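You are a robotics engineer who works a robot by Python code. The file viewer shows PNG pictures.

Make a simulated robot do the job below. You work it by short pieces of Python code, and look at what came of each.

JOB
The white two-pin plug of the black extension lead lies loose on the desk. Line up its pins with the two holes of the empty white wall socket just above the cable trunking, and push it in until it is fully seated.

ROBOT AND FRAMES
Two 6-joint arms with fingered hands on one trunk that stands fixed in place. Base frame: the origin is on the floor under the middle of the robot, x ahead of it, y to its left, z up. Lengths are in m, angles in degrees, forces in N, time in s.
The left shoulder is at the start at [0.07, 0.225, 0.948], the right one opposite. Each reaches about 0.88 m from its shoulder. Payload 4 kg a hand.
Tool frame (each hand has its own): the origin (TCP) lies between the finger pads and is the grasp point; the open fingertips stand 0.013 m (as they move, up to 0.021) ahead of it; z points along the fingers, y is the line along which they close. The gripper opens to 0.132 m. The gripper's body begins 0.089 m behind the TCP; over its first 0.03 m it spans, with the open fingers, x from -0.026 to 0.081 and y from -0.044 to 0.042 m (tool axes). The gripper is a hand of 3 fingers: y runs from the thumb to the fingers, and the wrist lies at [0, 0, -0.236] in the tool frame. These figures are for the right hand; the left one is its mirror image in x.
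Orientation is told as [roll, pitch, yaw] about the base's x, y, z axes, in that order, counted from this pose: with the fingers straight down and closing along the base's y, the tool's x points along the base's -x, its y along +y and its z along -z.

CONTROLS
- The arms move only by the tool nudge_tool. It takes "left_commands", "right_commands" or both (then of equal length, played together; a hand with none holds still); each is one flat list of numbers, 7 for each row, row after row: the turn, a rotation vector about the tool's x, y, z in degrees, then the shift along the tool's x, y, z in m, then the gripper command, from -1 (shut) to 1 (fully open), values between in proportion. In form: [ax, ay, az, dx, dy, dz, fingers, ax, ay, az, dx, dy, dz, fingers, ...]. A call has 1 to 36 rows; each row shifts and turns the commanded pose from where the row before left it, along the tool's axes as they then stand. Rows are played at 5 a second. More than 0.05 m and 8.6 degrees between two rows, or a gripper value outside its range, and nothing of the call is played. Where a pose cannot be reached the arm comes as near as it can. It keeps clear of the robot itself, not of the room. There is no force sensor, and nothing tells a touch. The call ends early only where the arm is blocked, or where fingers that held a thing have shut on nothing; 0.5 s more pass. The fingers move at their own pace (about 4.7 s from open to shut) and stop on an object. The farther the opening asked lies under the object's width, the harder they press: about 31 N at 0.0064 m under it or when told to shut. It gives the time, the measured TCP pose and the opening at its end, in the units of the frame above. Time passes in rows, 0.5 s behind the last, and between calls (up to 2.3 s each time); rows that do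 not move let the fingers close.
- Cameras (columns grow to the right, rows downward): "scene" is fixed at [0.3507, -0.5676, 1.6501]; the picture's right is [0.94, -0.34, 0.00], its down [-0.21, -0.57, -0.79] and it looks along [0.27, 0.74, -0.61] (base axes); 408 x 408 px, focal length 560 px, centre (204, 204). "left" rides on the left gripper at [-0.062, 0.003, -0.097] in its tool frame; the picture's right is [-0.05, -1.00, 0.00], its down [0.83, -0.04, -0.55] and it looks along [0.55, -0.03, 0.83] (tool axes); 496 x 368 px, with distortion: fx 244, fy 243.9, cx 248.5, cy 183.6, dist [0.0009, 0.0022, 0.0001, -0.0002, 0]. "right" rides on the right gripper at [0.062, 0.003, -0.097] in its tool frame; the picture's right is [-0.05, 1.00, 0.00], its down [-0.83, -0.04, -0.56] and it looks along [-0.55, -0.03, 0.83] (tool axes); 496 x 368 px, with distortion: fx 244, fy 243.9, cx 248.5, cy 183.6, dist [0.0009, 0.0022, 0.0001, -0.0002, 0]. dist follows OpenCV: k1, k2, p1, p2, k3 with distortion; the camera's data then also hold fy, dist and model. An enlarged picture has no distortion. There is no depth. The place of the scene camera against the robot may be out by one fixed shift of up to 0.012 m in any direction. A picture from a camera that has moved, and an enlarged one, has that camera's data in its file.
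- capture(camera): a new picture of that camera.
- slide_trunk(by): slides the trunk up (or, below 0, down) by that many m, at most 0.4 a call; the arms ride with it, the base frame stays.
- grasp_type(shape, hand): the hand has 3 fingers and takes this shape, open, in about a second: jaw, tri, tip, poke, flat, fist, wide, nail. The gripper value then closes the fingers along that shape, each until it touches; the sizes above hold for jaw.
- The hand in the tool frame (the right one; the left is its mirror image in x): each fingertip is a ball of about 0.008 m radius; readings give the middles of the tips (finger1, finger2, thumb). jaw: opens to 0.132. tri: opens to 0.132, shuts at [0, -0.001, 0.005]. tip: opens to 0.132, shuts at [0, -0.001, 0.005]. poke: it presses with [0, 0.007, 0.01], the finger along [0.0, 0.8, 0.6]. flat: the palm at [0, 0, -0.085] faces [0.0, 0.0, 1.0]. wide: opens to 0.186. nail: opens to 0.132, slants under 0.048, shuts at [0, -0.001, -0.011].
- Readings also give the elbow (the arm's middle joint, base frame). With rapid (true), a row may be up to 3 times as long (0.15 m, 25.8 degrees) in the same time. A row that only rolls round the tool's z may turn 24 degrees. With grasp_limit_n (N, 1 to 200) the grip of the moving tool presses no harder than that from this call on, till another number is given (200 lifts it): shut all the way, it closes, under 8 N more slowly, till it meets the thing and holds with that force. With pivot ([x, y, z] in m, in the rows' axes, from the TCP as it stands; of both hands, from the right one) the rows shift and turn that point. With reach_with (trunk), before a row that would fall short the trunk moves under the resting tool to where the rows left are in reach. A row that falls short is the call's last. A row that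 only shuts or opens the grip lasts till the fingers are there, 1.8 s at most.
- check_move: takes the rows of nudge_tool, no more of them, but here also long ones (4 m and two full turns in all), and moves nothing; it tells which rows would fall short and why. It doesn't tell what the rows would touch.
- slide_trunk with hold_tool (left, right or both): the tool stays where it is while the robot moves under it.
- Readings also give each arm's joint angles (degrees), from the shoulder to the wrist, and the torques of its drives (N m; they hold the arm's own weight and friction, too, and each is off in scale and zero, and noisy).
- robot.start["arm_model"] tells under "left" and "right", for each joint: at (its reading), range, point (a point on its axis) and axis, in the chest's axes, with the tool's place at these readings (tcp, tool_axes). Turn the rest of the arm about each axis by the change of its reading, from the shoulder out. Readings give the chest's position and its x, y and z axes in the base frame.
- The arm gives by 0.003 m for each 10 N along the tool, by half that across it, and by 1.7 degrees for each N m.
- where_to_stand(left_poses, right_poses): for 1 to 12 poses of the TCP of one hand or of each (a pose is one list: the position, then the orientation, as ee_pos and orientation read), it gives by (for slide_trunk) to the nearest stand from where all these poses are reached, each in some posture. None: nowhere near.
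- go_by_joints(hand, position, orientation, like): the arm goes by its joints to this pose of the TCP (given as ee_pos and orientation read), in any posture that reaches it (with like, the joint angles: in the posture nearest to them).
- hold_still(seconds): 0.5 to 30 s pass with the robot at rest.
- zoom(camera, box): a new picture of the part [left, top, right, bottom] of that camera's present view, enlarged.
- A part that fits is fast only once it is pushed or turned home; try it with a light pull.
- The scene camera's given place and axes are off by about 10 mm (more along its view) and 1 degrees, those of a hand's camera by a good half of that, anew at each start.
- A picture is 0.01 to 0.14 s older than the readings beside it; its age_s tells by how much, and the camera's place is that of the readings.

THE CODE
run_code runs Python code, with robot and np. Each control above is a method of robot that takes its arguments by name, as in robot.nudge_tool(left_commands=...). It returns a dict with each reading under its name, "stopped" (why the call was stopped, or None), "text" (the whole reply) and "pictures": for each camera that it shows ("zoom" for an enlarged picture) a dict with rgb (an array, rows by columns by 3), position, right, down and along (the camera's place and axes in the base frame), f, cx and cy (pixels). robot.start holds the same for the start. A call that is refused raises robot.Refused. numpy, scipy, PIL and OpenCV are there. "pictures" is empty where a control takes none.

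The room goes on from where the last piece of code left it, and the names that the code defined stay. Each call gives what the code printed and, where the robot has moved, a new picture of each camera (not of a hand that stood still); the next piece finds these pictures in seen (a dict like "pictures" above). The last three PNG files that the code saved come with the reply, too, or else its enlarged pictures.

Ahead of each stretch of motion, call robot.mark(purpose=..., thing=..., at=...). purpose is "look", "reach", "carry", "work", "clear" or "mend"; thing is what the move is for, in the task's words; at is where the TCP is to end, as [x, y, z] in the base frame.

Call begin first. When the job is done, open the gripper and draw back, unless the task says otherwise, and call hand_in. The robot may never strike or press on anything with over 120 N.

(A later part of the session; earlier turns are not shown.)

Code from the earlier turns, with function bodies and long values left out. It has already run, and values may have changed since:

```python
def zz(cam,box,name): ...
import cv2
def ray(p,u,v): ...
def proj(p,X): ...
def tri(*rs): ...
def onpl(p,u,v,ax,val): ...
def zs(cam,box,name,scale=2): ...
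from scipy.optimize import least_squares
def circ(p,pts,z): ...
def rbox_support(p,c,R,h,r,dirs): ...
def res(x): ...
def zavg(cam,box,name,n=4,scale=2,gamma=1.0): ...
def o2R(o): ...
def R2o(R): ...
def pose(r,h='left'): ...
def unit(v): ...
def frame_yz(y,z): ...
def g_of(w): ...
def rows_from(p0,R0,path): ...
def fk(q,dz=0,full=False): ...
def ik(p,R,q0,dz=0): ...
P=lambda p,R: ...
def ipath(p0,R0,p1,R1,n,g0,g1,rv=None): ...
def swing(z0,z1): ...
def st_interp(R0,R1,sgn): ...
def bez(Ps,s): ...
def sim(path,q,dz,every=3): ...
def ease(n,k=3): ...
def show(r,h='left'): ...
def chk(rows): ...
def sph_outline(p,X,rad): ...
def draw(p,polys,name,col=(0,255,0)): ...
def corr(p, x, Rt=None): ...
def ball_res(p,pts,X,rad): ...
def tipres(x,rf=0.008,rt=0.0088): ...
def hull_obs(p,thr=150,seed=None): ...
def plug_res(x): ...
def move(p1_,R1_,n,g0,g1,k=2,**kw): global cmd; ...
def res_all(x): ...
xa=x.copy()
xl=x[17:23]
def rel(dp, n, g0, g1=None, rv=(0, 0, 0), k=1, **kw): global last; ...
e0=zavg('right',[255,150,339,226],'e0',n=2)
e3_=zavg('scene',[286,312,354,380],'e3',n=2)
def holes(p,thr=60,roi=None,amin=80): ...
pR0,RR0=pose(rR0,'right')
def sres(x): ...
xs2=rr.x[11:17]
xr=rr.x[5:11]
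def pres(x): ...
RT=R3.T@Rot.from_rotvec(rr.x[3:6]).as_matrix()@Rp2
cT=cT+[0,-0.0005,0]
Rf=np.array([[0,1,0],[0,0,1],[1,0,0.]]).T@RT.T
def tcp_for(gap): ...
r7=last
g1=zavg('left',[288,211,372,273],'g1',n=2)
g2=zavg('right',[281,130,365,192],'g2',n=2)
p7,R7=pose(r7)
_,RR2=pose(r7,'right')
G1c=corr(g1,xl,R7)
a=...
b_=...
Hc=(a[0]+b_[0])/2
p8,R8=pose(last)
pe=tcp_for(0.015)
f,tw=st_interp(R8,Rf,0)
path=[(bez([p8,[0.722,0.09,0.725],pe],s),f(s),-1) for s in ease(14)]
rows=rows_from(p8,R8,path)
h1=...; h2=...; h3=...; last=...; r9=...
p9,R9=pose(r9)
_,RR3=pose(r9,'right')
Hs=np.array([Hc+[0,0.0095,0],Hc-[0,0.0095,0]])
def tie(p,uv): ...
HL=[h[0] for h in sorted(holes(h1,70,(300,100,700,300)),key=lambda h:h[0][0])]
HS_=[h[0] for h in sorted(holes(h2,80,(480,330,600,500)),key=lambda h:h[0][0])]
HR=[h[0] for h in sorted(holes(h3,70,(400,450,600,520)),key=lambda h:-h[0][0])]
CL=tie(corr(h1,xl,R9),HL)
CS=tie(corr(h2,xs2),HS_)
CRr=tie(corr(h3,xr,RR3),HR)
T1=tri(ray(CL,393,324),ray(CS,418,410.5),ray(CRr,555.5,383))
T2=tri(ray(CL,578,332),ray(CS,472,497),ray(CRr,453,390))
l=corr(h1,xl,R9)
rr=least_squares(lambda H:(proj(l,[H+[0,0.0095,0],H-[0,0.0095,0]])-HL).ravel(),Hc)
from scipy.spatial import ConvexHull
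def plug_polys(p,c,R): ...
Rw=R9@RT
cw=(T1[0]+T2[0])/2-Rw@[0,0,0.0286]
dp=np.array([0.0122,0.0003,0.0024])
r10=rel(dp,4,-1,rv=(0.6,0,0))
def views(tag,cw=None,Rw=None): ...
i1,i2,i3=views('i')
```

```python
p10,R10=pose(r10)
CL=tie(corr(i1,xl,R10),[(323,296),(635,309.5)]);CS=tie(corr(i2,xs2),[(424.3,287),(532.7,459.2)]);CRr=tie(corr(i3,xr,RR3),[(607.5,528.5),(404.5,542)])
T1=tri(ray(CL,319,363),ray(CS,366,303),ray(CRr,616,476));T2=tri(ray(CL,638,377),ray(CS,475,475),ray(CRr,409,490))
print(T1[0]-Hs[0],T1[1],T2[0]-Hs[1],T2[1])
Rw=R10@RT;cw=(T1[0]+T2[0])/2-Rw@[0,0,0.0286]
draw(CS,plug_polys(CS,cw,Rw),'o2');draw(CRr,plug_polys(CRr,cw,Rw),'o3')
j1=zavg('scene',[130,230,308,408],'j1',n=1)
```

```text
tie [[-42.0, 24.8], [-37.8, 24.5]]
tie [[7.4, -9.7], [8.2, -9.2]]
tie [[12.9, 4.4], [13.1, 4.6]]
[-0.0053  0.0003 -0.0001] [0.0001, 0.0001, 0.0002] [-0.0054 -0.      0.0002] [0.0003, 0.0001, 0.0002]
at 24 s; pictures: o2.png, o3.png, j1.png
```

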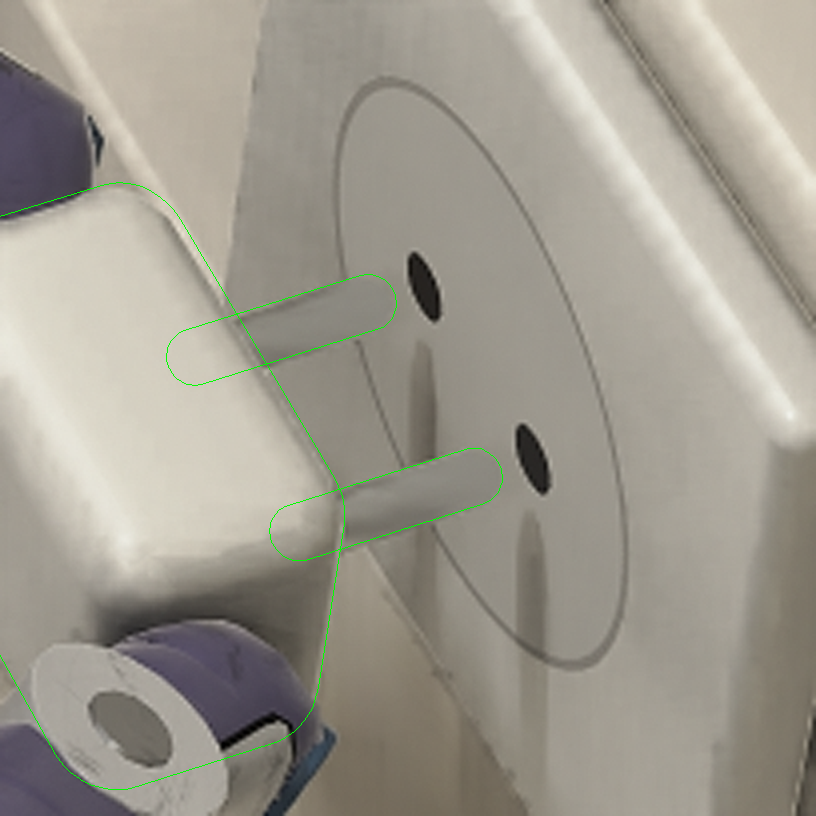

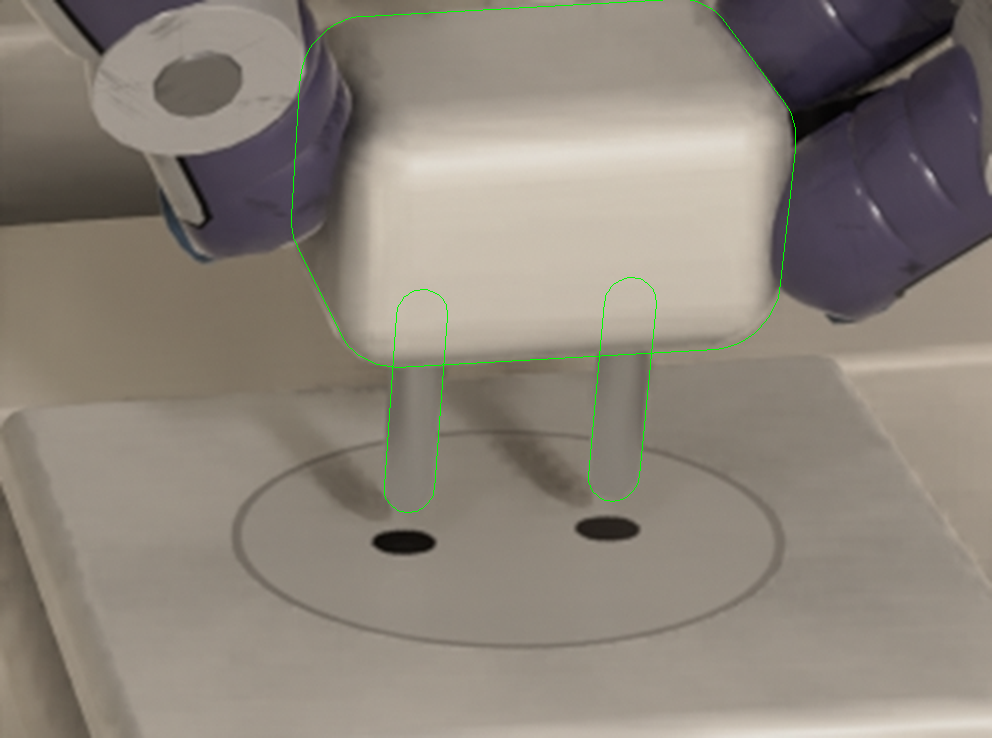

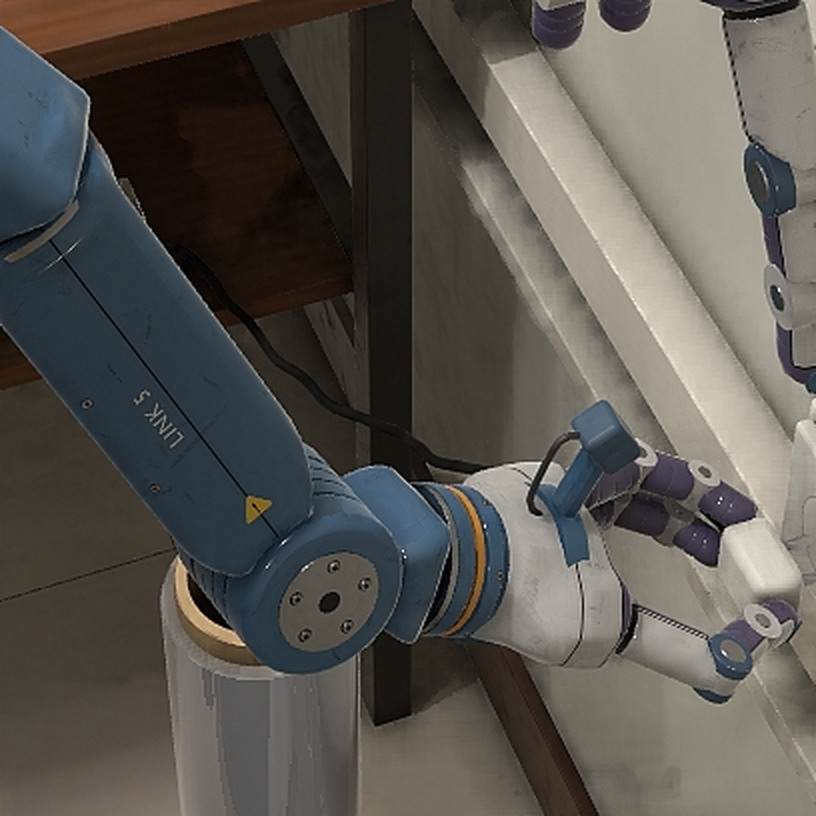

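```python
dp=np.array([0.012,-0.0001,0])
robot.mark(purpose='work',thing='white two-pin plug into the wall socket',at=[float(v) for v in p10+dp])
r11=rel(dp,6,-1)
k1,k2,k3=views('k')
```

```text
t 25.7 stopped None [0.758, 0.0437, 0.7203] [1.3, -60.9, -0.8] w 0.035 [[-0.0118, 0.0248, 0.0052], [0.0119, 0.0249, 0.0055], [-0.0003, -0.026, 0.0029]] q [85.5, -20.6, 0.0, 56.4, -145.9, -36.4, -110.4] tau [28.74, 1.58, 2.46, -5.66, -0.86, -0.84, -0.23] chest [0.022, -0.0014, 1.1605]
moved [ 0.0093 -0.0013  0.0001] asked [ 0.012  -0.0001  0.    ] turn [ 0.056   0.5993 -0.0124]
at 26 s; pictures: scene, left, kL.png, kS.png, kR.png
```

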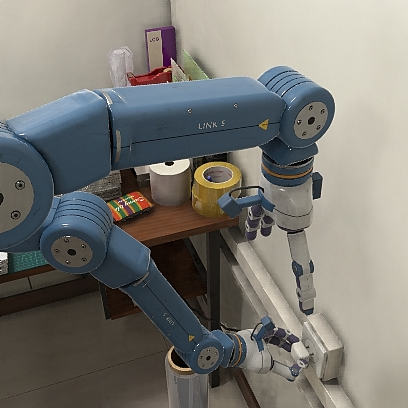

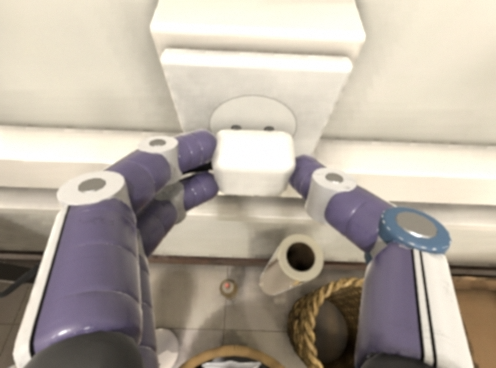

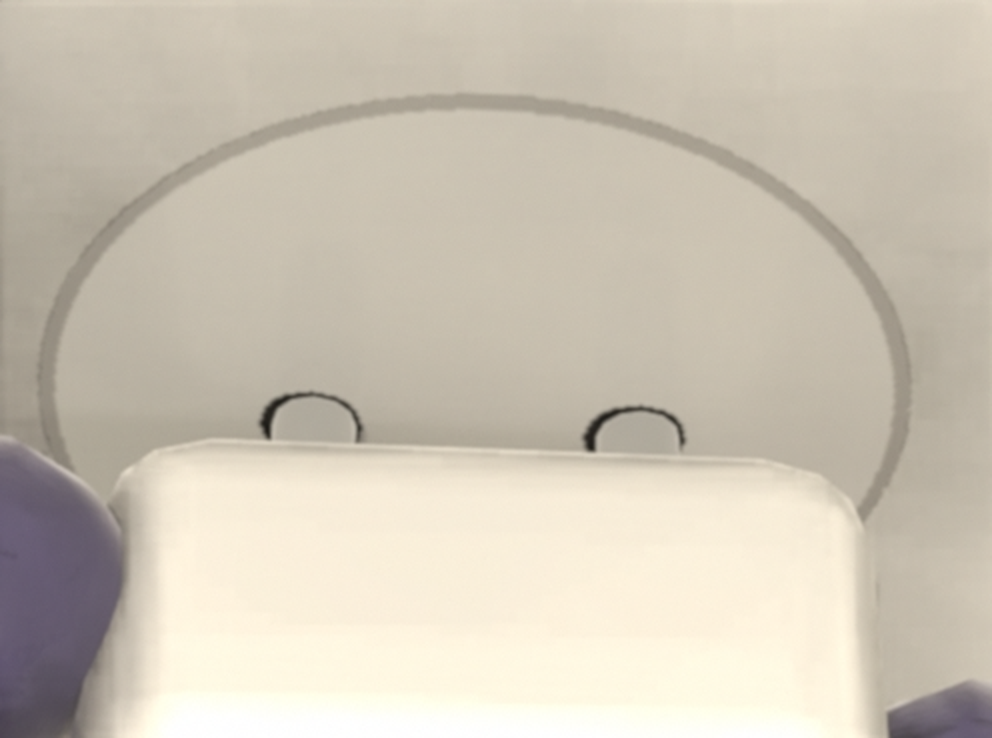

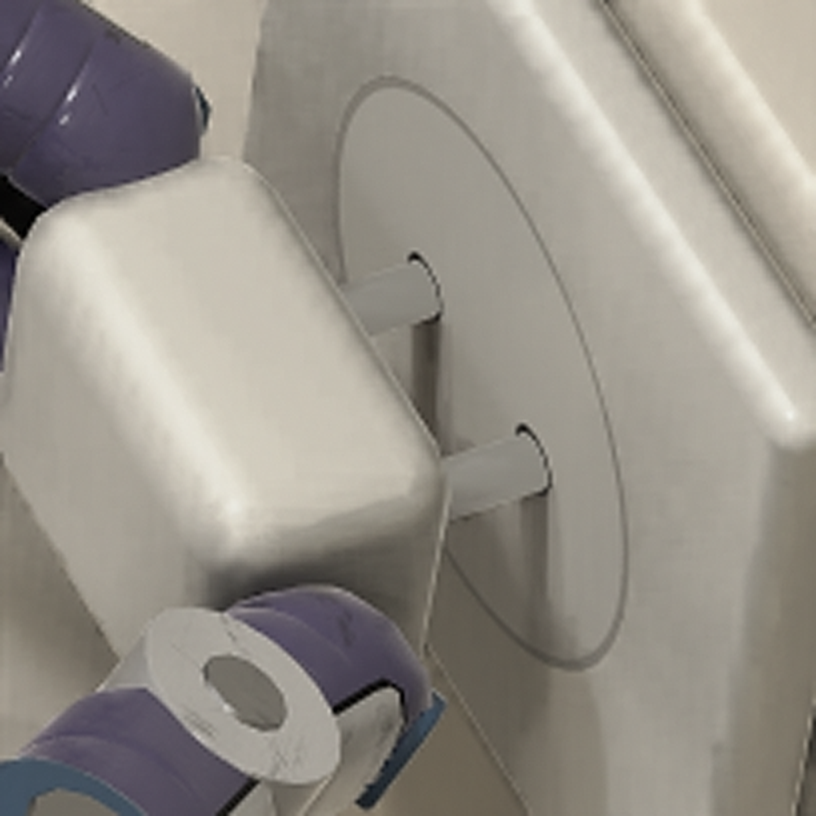

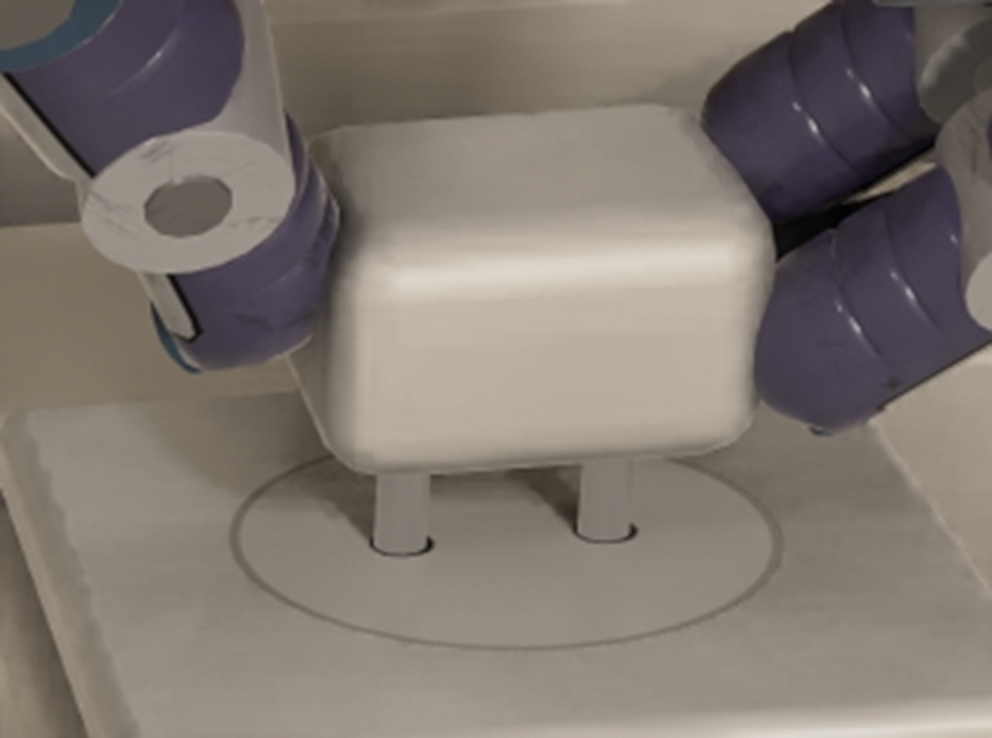

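```python
dp=np.array([0.0155,0.0004,0])
robot.mark(purpose='work',thing='white two-pin plug into the wall socket',at=[float(v) for v in pose(last)[0]+dp])
r12=rel(dp,7,-1)
m1,m2,m3=views('m')
```

```text
t 27.5 stopped None [0.7714, 0.0427, 0.7197] [1.0, -60.8, -0.6] w 0.0356 [[-0.0118, 0.0248, 0.0052], [0.0119, 0.0249, 0.0055], [-0.0007, -0.0251, 0.0031]] q [83.5, -19.8, 0.0, 51.4, -144.3, -33.6, -113.6] tau [34.17, 3.45, 2.05, -11.32, -1.43, -1.62, -0.38] chest [0.0205, 0.0004, 1.1598]
moved [ 0.0134 -0.001  -0.0006] asked [0.0155 0.0004 0.    ] turn [-0.1449  0.1018 -0.062 ]
at 27 s; pictures: scene, left, mL.png, mS.png, mR.png
```

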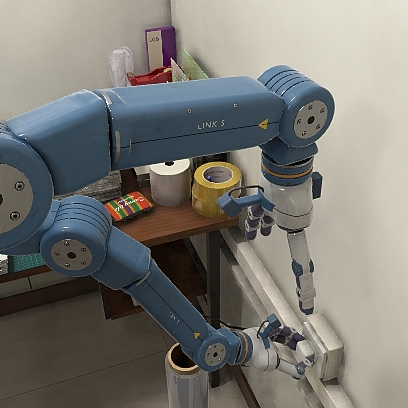

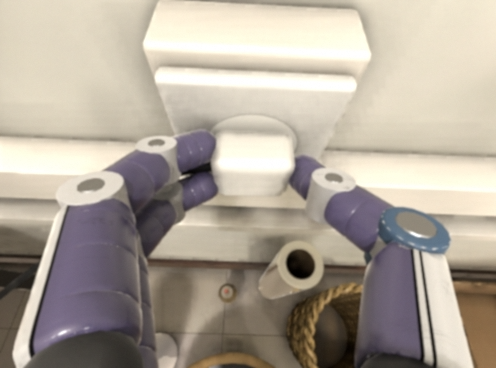

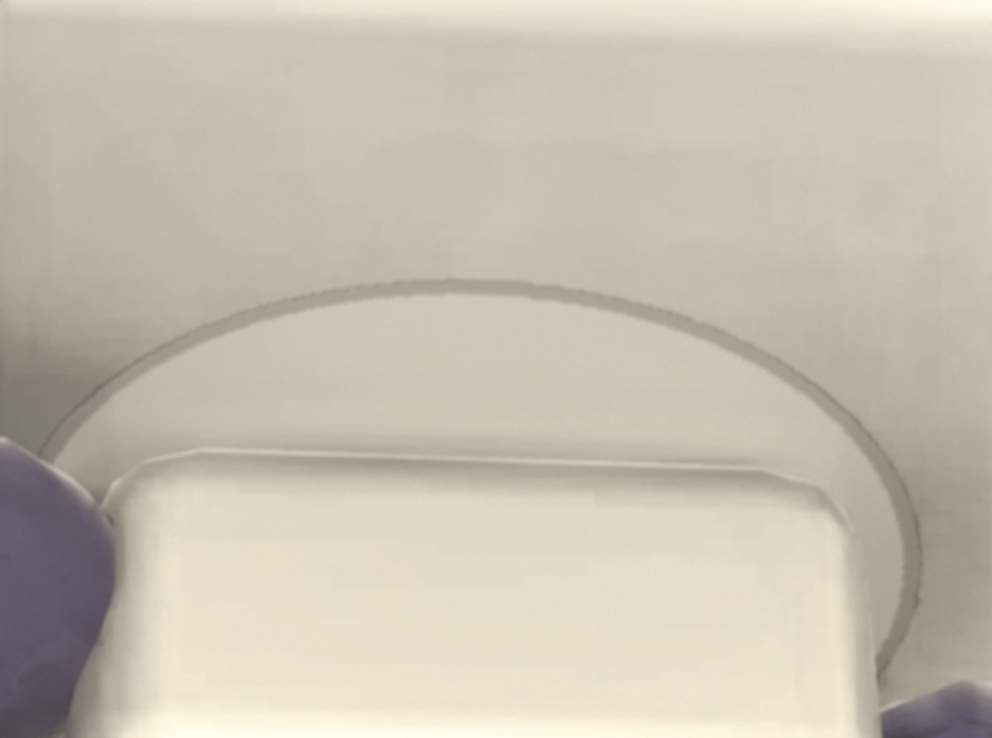

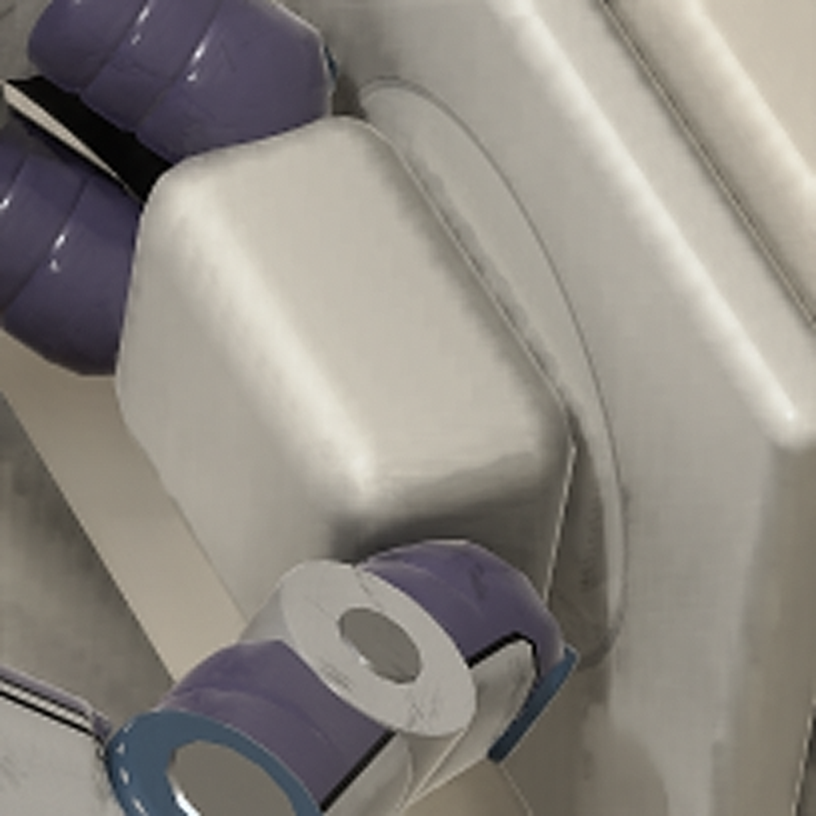

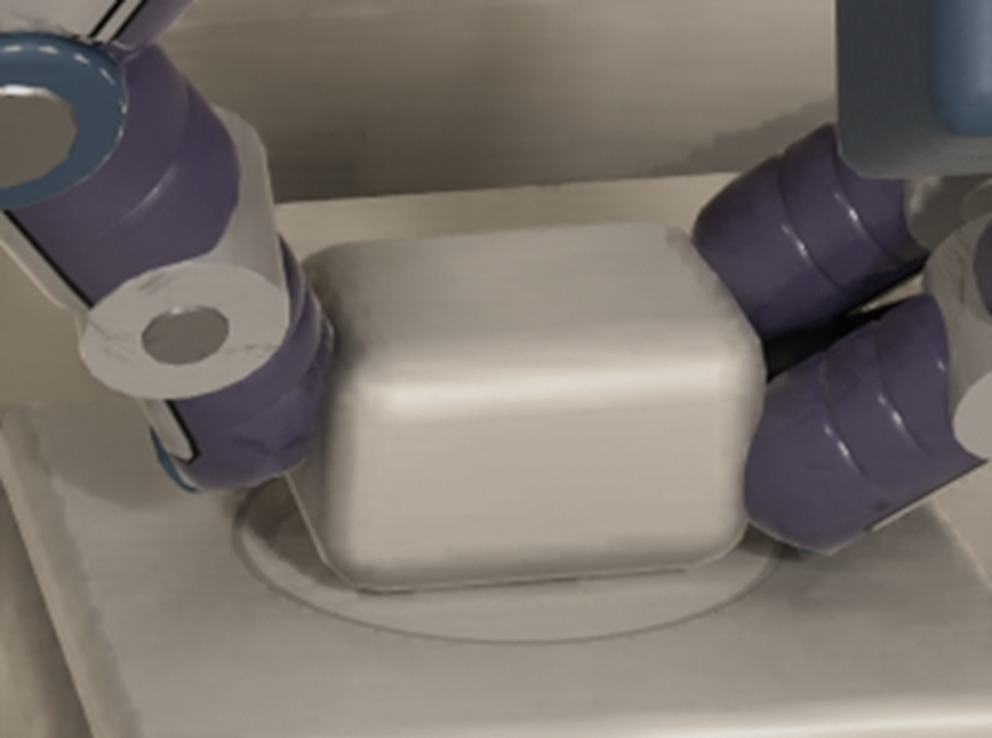

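```python
print('px per mm x',proj(CS,cw+[0.021,0,0])-proj(CS,cw+[0.020,0,0]))
dp=np.array([0.003,0,0])
robot.mark(purpose='work',thing='white two-pin plug into the wall socket',at=[float(v) for v in pose(last)[0]+[0.001,0,0]])
r13=rel(dp,2,-1)
n1,n2,n3=views('n')
def shift_between(a,b,box):
    A=cv2.cvtColor(a['rgb'],cv2.COLOR_RGB2GRAY).astype(np.float32);B=cv2.cvtColor(b['rgb'],cv2.COLOR_RGB2GRAY).astype(np.float32)
    x0,y0,x1,y1=box;w=25
    c=cv2.matchTemplate(B[y0-w:y1+w,x0-w:x1+w],A[y0:y1,x0:x1],cv2.TM_CCOEFF_NORMED);j,i=np.unravel_index(c.argmax(),c.shape);return i-w,j-w,round(float(c.max()),3)
print('plug shift px',shift_between(m2,n2,(480,330,595,500)),shift_between(m2,n2,(180,170,420,500)))
cs=Hc-[0.0121,0,0];Rs=np.array([[0,1,0],[0,0,1],[1,0,0.]]).T
q=dict(CS);q['rgb']=n2['rgb'];draw(q,plug_polys(q,cs,Rs),'o2')
```

```text
px per mm x [[10.5439 -3.3265]]
t 28.1 stopped None [0.772, 0.0437, 0.7198] [0.8, -60.8, -0.4] w 0.0356 [[-0.0118, 0.0248, 0.0052], [0.0119, 0.0249, 0.0055], [-0.0007, -0.0251, 0.0031]] q [83.2, -19.6, 0.0, 50.6, -144.3, -33.2, -113.8] tau [41.67, 1.53, 2.53, -15.4, -2.12, -2.51, -0.2] chest [0.0201, 0.0007, 1.1608]
moved [0.0006 0.001  0.0001] asked [0.003 0.    0.   ] turn [-0.0976  0.0009  0.0254]
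plug shift px (np.int64(10), np.int64(-1), 0.951) (np.int64(12), np.int64(-3), 0.993)
at 28 s; pictures: scene, nS.png, nR.png, o2.png
```

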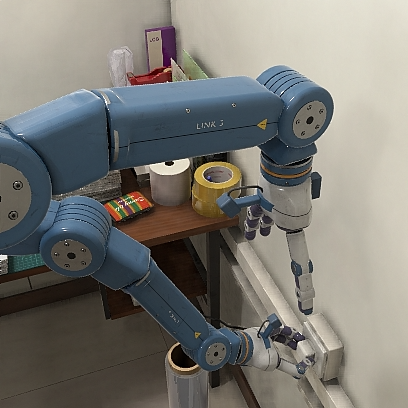

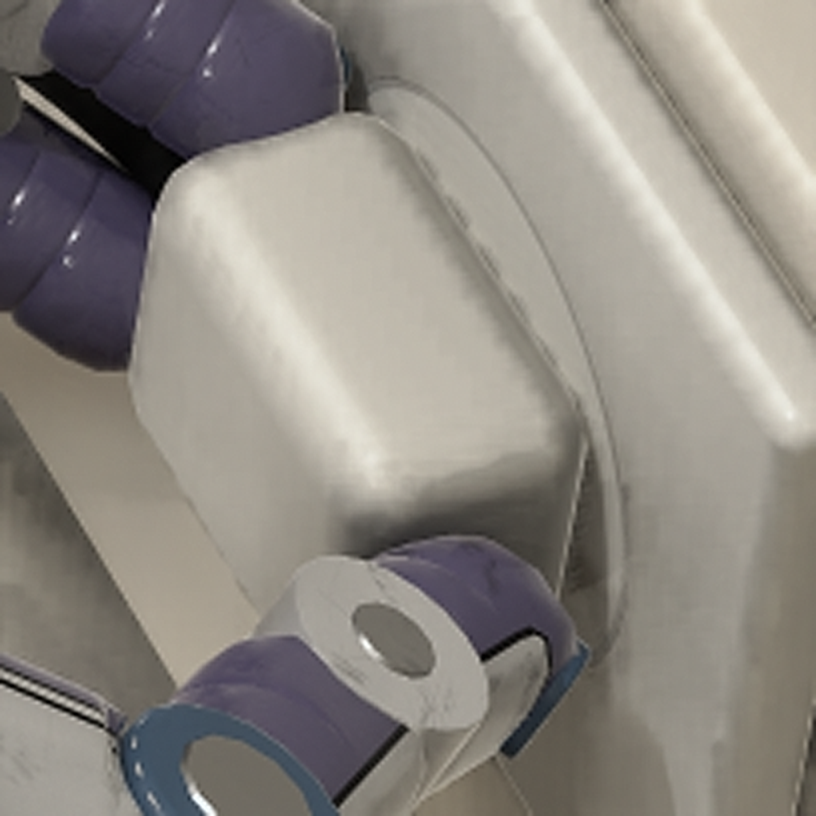

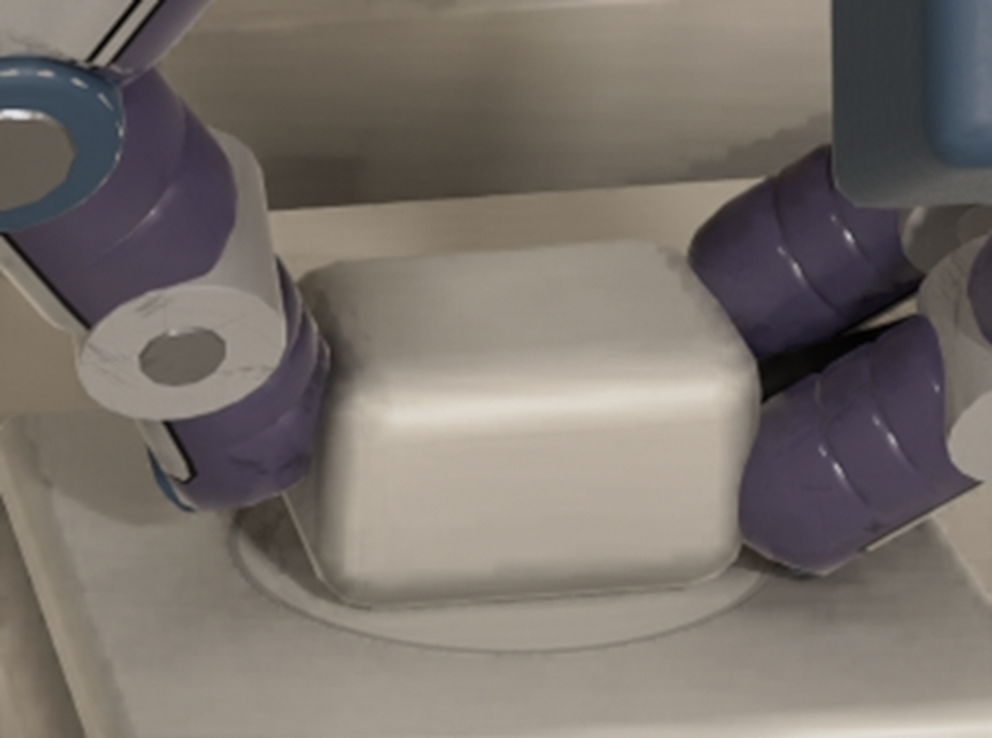

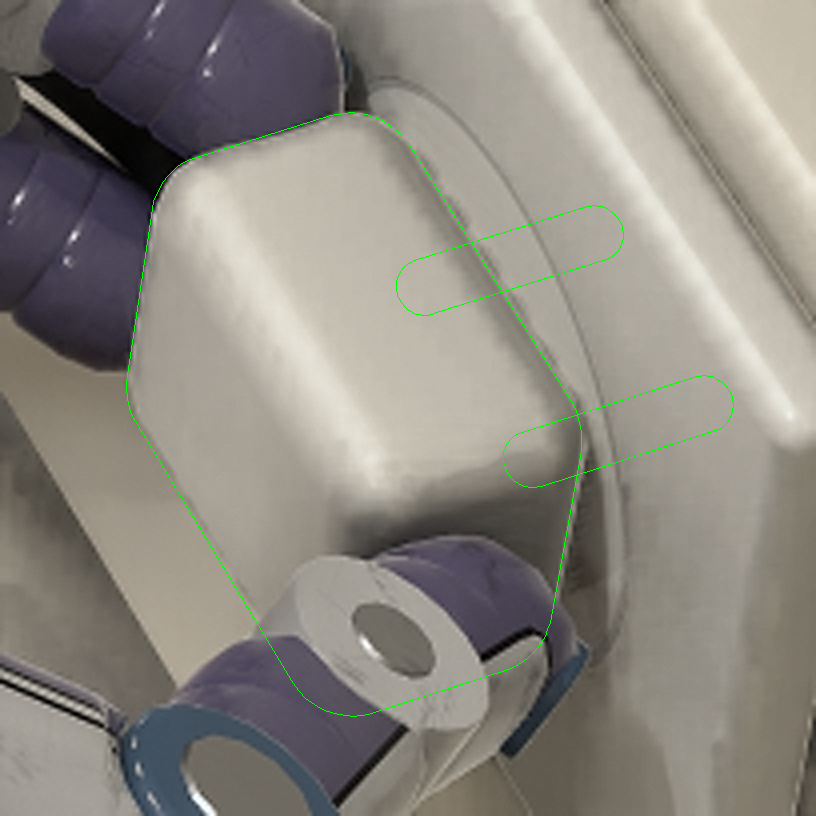

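```python
robot.mark(purpose='work',thing='white two-pin plug into the wall socket',at=[float(v) for v in pose(last)[0]])
r14=rel([0.0015,0,0],1,-1)
o1,o2,o3=views('p')
print('plug shift px',shift_between(n2,o2,(480,330,595,500)),shift_between(n2,o2,(180,170,420,500)))
```

```text
t 29.0 stopped None [0.7727, 0.0426, 0.7206] [0.6, -61.2, 0.5] w 0.0363 [[-0.0119, 0.0261, 0.0047], [0.0118, 0.0255, 0.0053], [0.0005, -0.0247, 0.0022]] q [82.8, -19.8, 0.0, 49.9, -143.1, -33.5, -114.6] tau [57.81, 2.6, 2.46, -22.85, -3.62, -4.57, -0.43] chest [0.02, 0.001, 1.1608]
moved [ 0.0007 -0.0011  0.0008] asked [0.0015 0.     0.    ] turn [-0.0966 -0.4001  0.7251]
plug shift px (np.int64(0), np.int64(-1), 0.996) (np.int64(1), np.int64(-2), 0.996)
at 29 s; pictures: scene, pL.png, pS.png, pR.png
```

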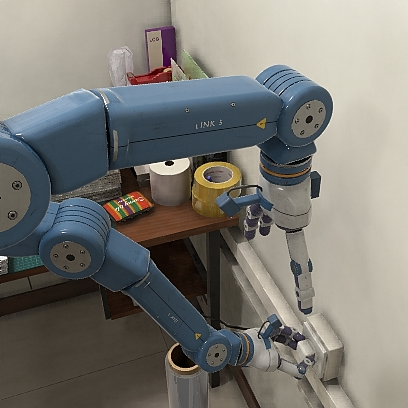

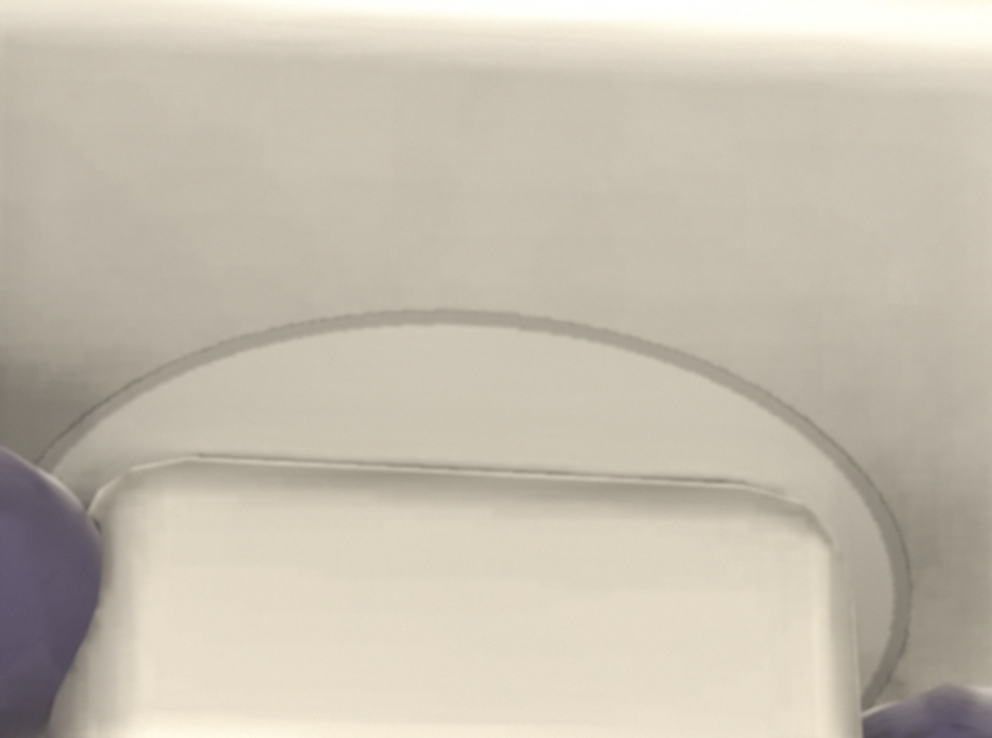

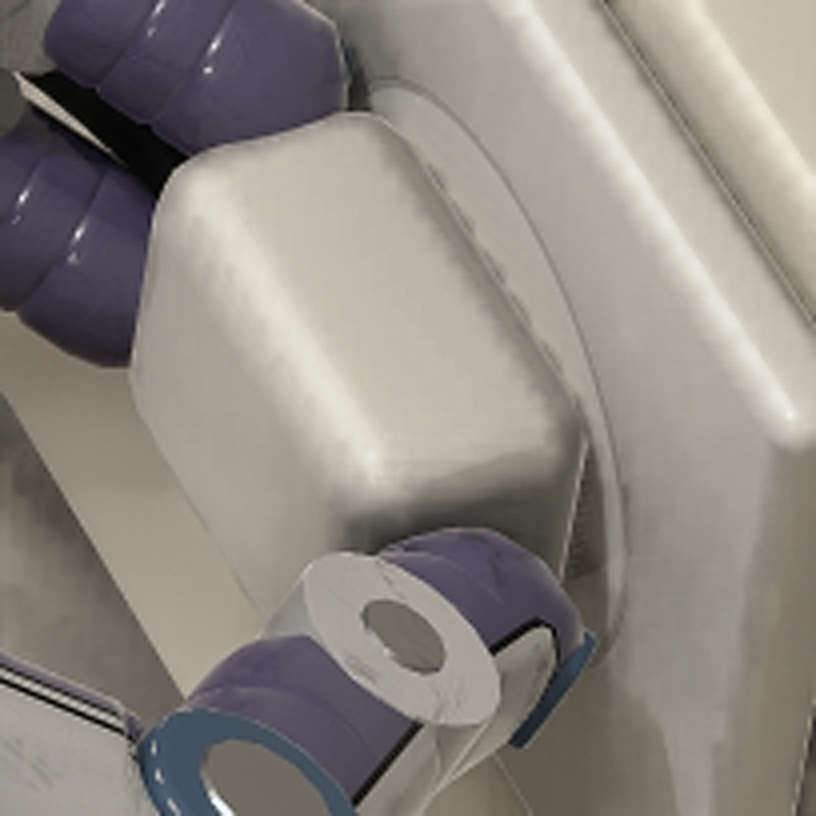

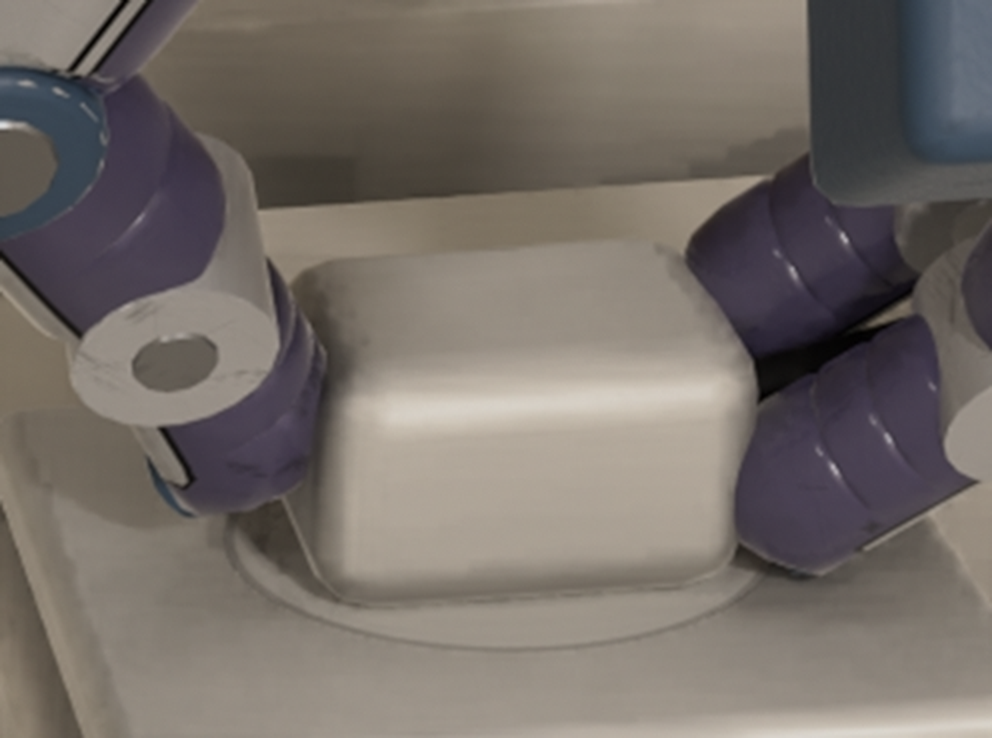

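```python
robot.mark(purpose='work',thing='white two-pin plug: ease the press',at=[float(v) for v in pose(last)[0]])
r15=rel([-0.007,0,0],2,-1)
q1,q2,q3=views('q')
print('plug shift px',shift_between(o2,q2,(480,330,595,500)),shift_between(o2,q2,(180,170,420,500)));print(r14['text'][-600:])
```

```text
t 29.8 stopped None [0.7712, 0.0437, 0.72] [1.8, -61.0, -1.4] w 0.0365 [[-0.0119, 0.0261, 0.0047], [0.0117, 0.0248, 0.0046], [0.0004, -0.0254, 0.0029]] q [83.3, -19.8, 0.0, 51.3, -144.3, -34.1, -114.0] tau [28.3, 4.44, 2.01, -5.68, -0.48, -0.97, -0.17] chest [0.0223, 0.0002, 1.1611]
moved [-0.0015  0.0011 -0.0006] asked [-0.007  0.     0.   ] turn [ 0.5815  0.1954 -0.8494]
plug shift px (np.int64(-1), np.int64(1), 0.991) (np.int64(-1), np.int64(2), 0.994)
-0.0829, 1.1282]
right_orientation: [0.2, -1.4, -0.8]
right_gripper_width: 0.1317
right_shape: jaw
right_fingertips: [[0.0118, 0.0731, 0.0051], [-0.0118, 0.0746, 0.0049], [-0.0005, -0.0749, 0.0046]]
right_joint angles: [141.6, -15.7, 0.0, 58.0, 12.2, -80.4, -80.8]
right_joint torques: [12.19, 3.24, -0.13, -4.57, -0.11, -0.27, -0.04]
right_elbow: [0.2846, -0.14, 1.3863]
left joints allow a turn about the tool's z of: [50.0, -290.0]
trunk travel left (down, up): [-0.694, 0.146]
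chest position: [0.02, 0.001, 1.1608]
chest axes: [[0.9999, 0.0, -0.017], [0.0, 1.0, -0.0008], [0.017, 0.0008, 0.9999]]
at 30 s; pictures: scene, qL.png, qS.png, qR.png
```

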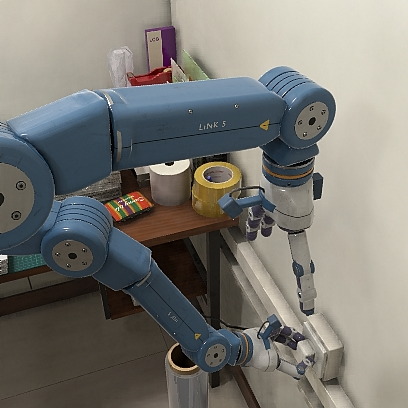

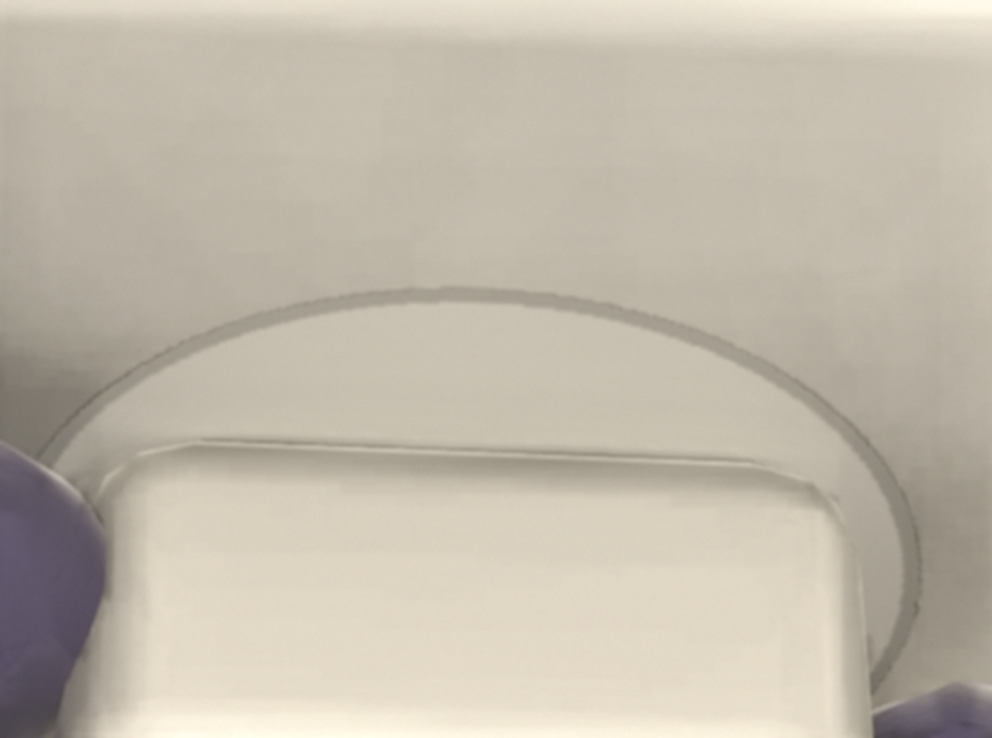

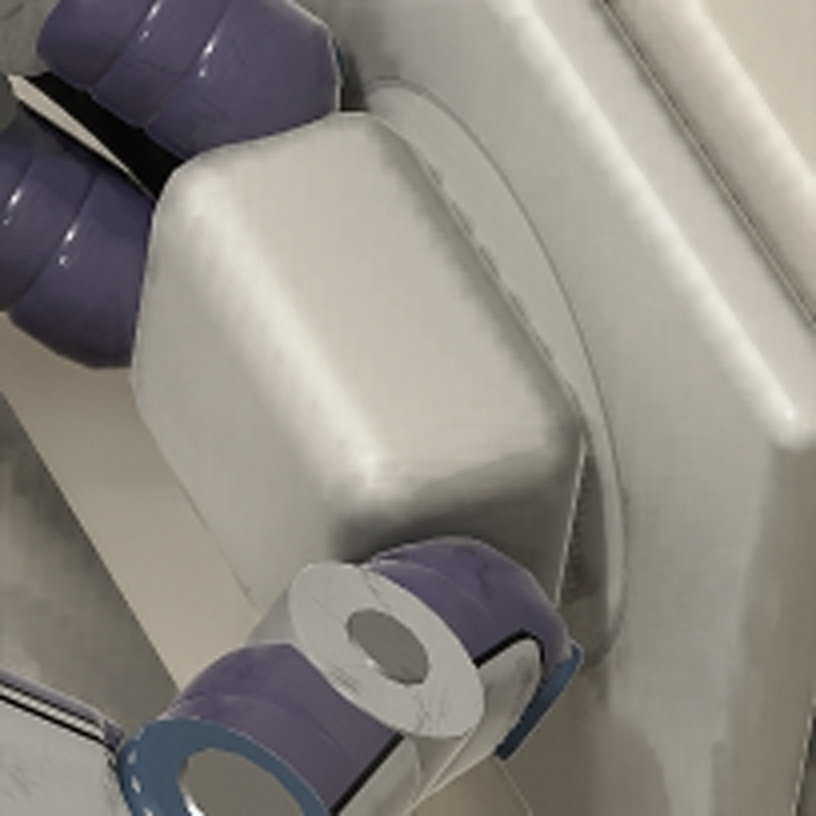

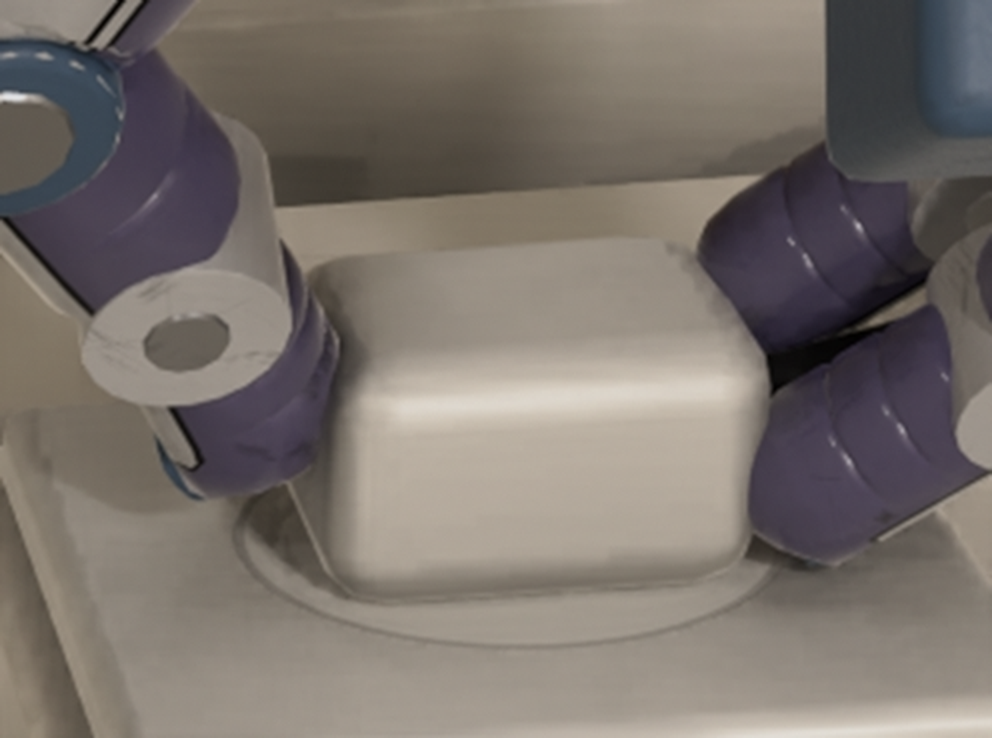

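```python
robot.mark(purpose='work',thing='white two-pin plug: light pull to check',at=[float(v) for v in pose(last)[0]])
r16=rel([-0.002,0,0],1,-1)
s1_,s2_,s3_=views('s')
print('plug shift px',shift_between(q2,s2_,(480,330,595,500)),shift_between(q2,s2_,(180,170,420,500)))
```

```text
t 30.3 stopped None [0.771, 0.0438, 0.7201] [1.9, -61.2, -1.3] w 0.0358 [[-0.0119, 0.0261, 0.0047], [0.0117, 0.0248, 0.0046], [0.0004, -0.0254, 0.0029]] q [83.7, -19.9, 0.0, 51.9, -144.5, -34.4, -113.5] tau [26.51, 2.02, 2.21, -4.64, -0.25, -0.79, -0.22] chest [0.0241, -0.0005, 1.161]
moved [-0.0002  0.0001  0.0001] asked [-0.002  0.     0.   ] turn [ 0.0436 -0.2011  0.1875]
plug shift px (np.int64(0), np.int64(0), 0.998) (np.int64(0), np.int64(-1), 0.998)
at 30 s; pictures: scene, sL.png, sS.png, sR.png
```

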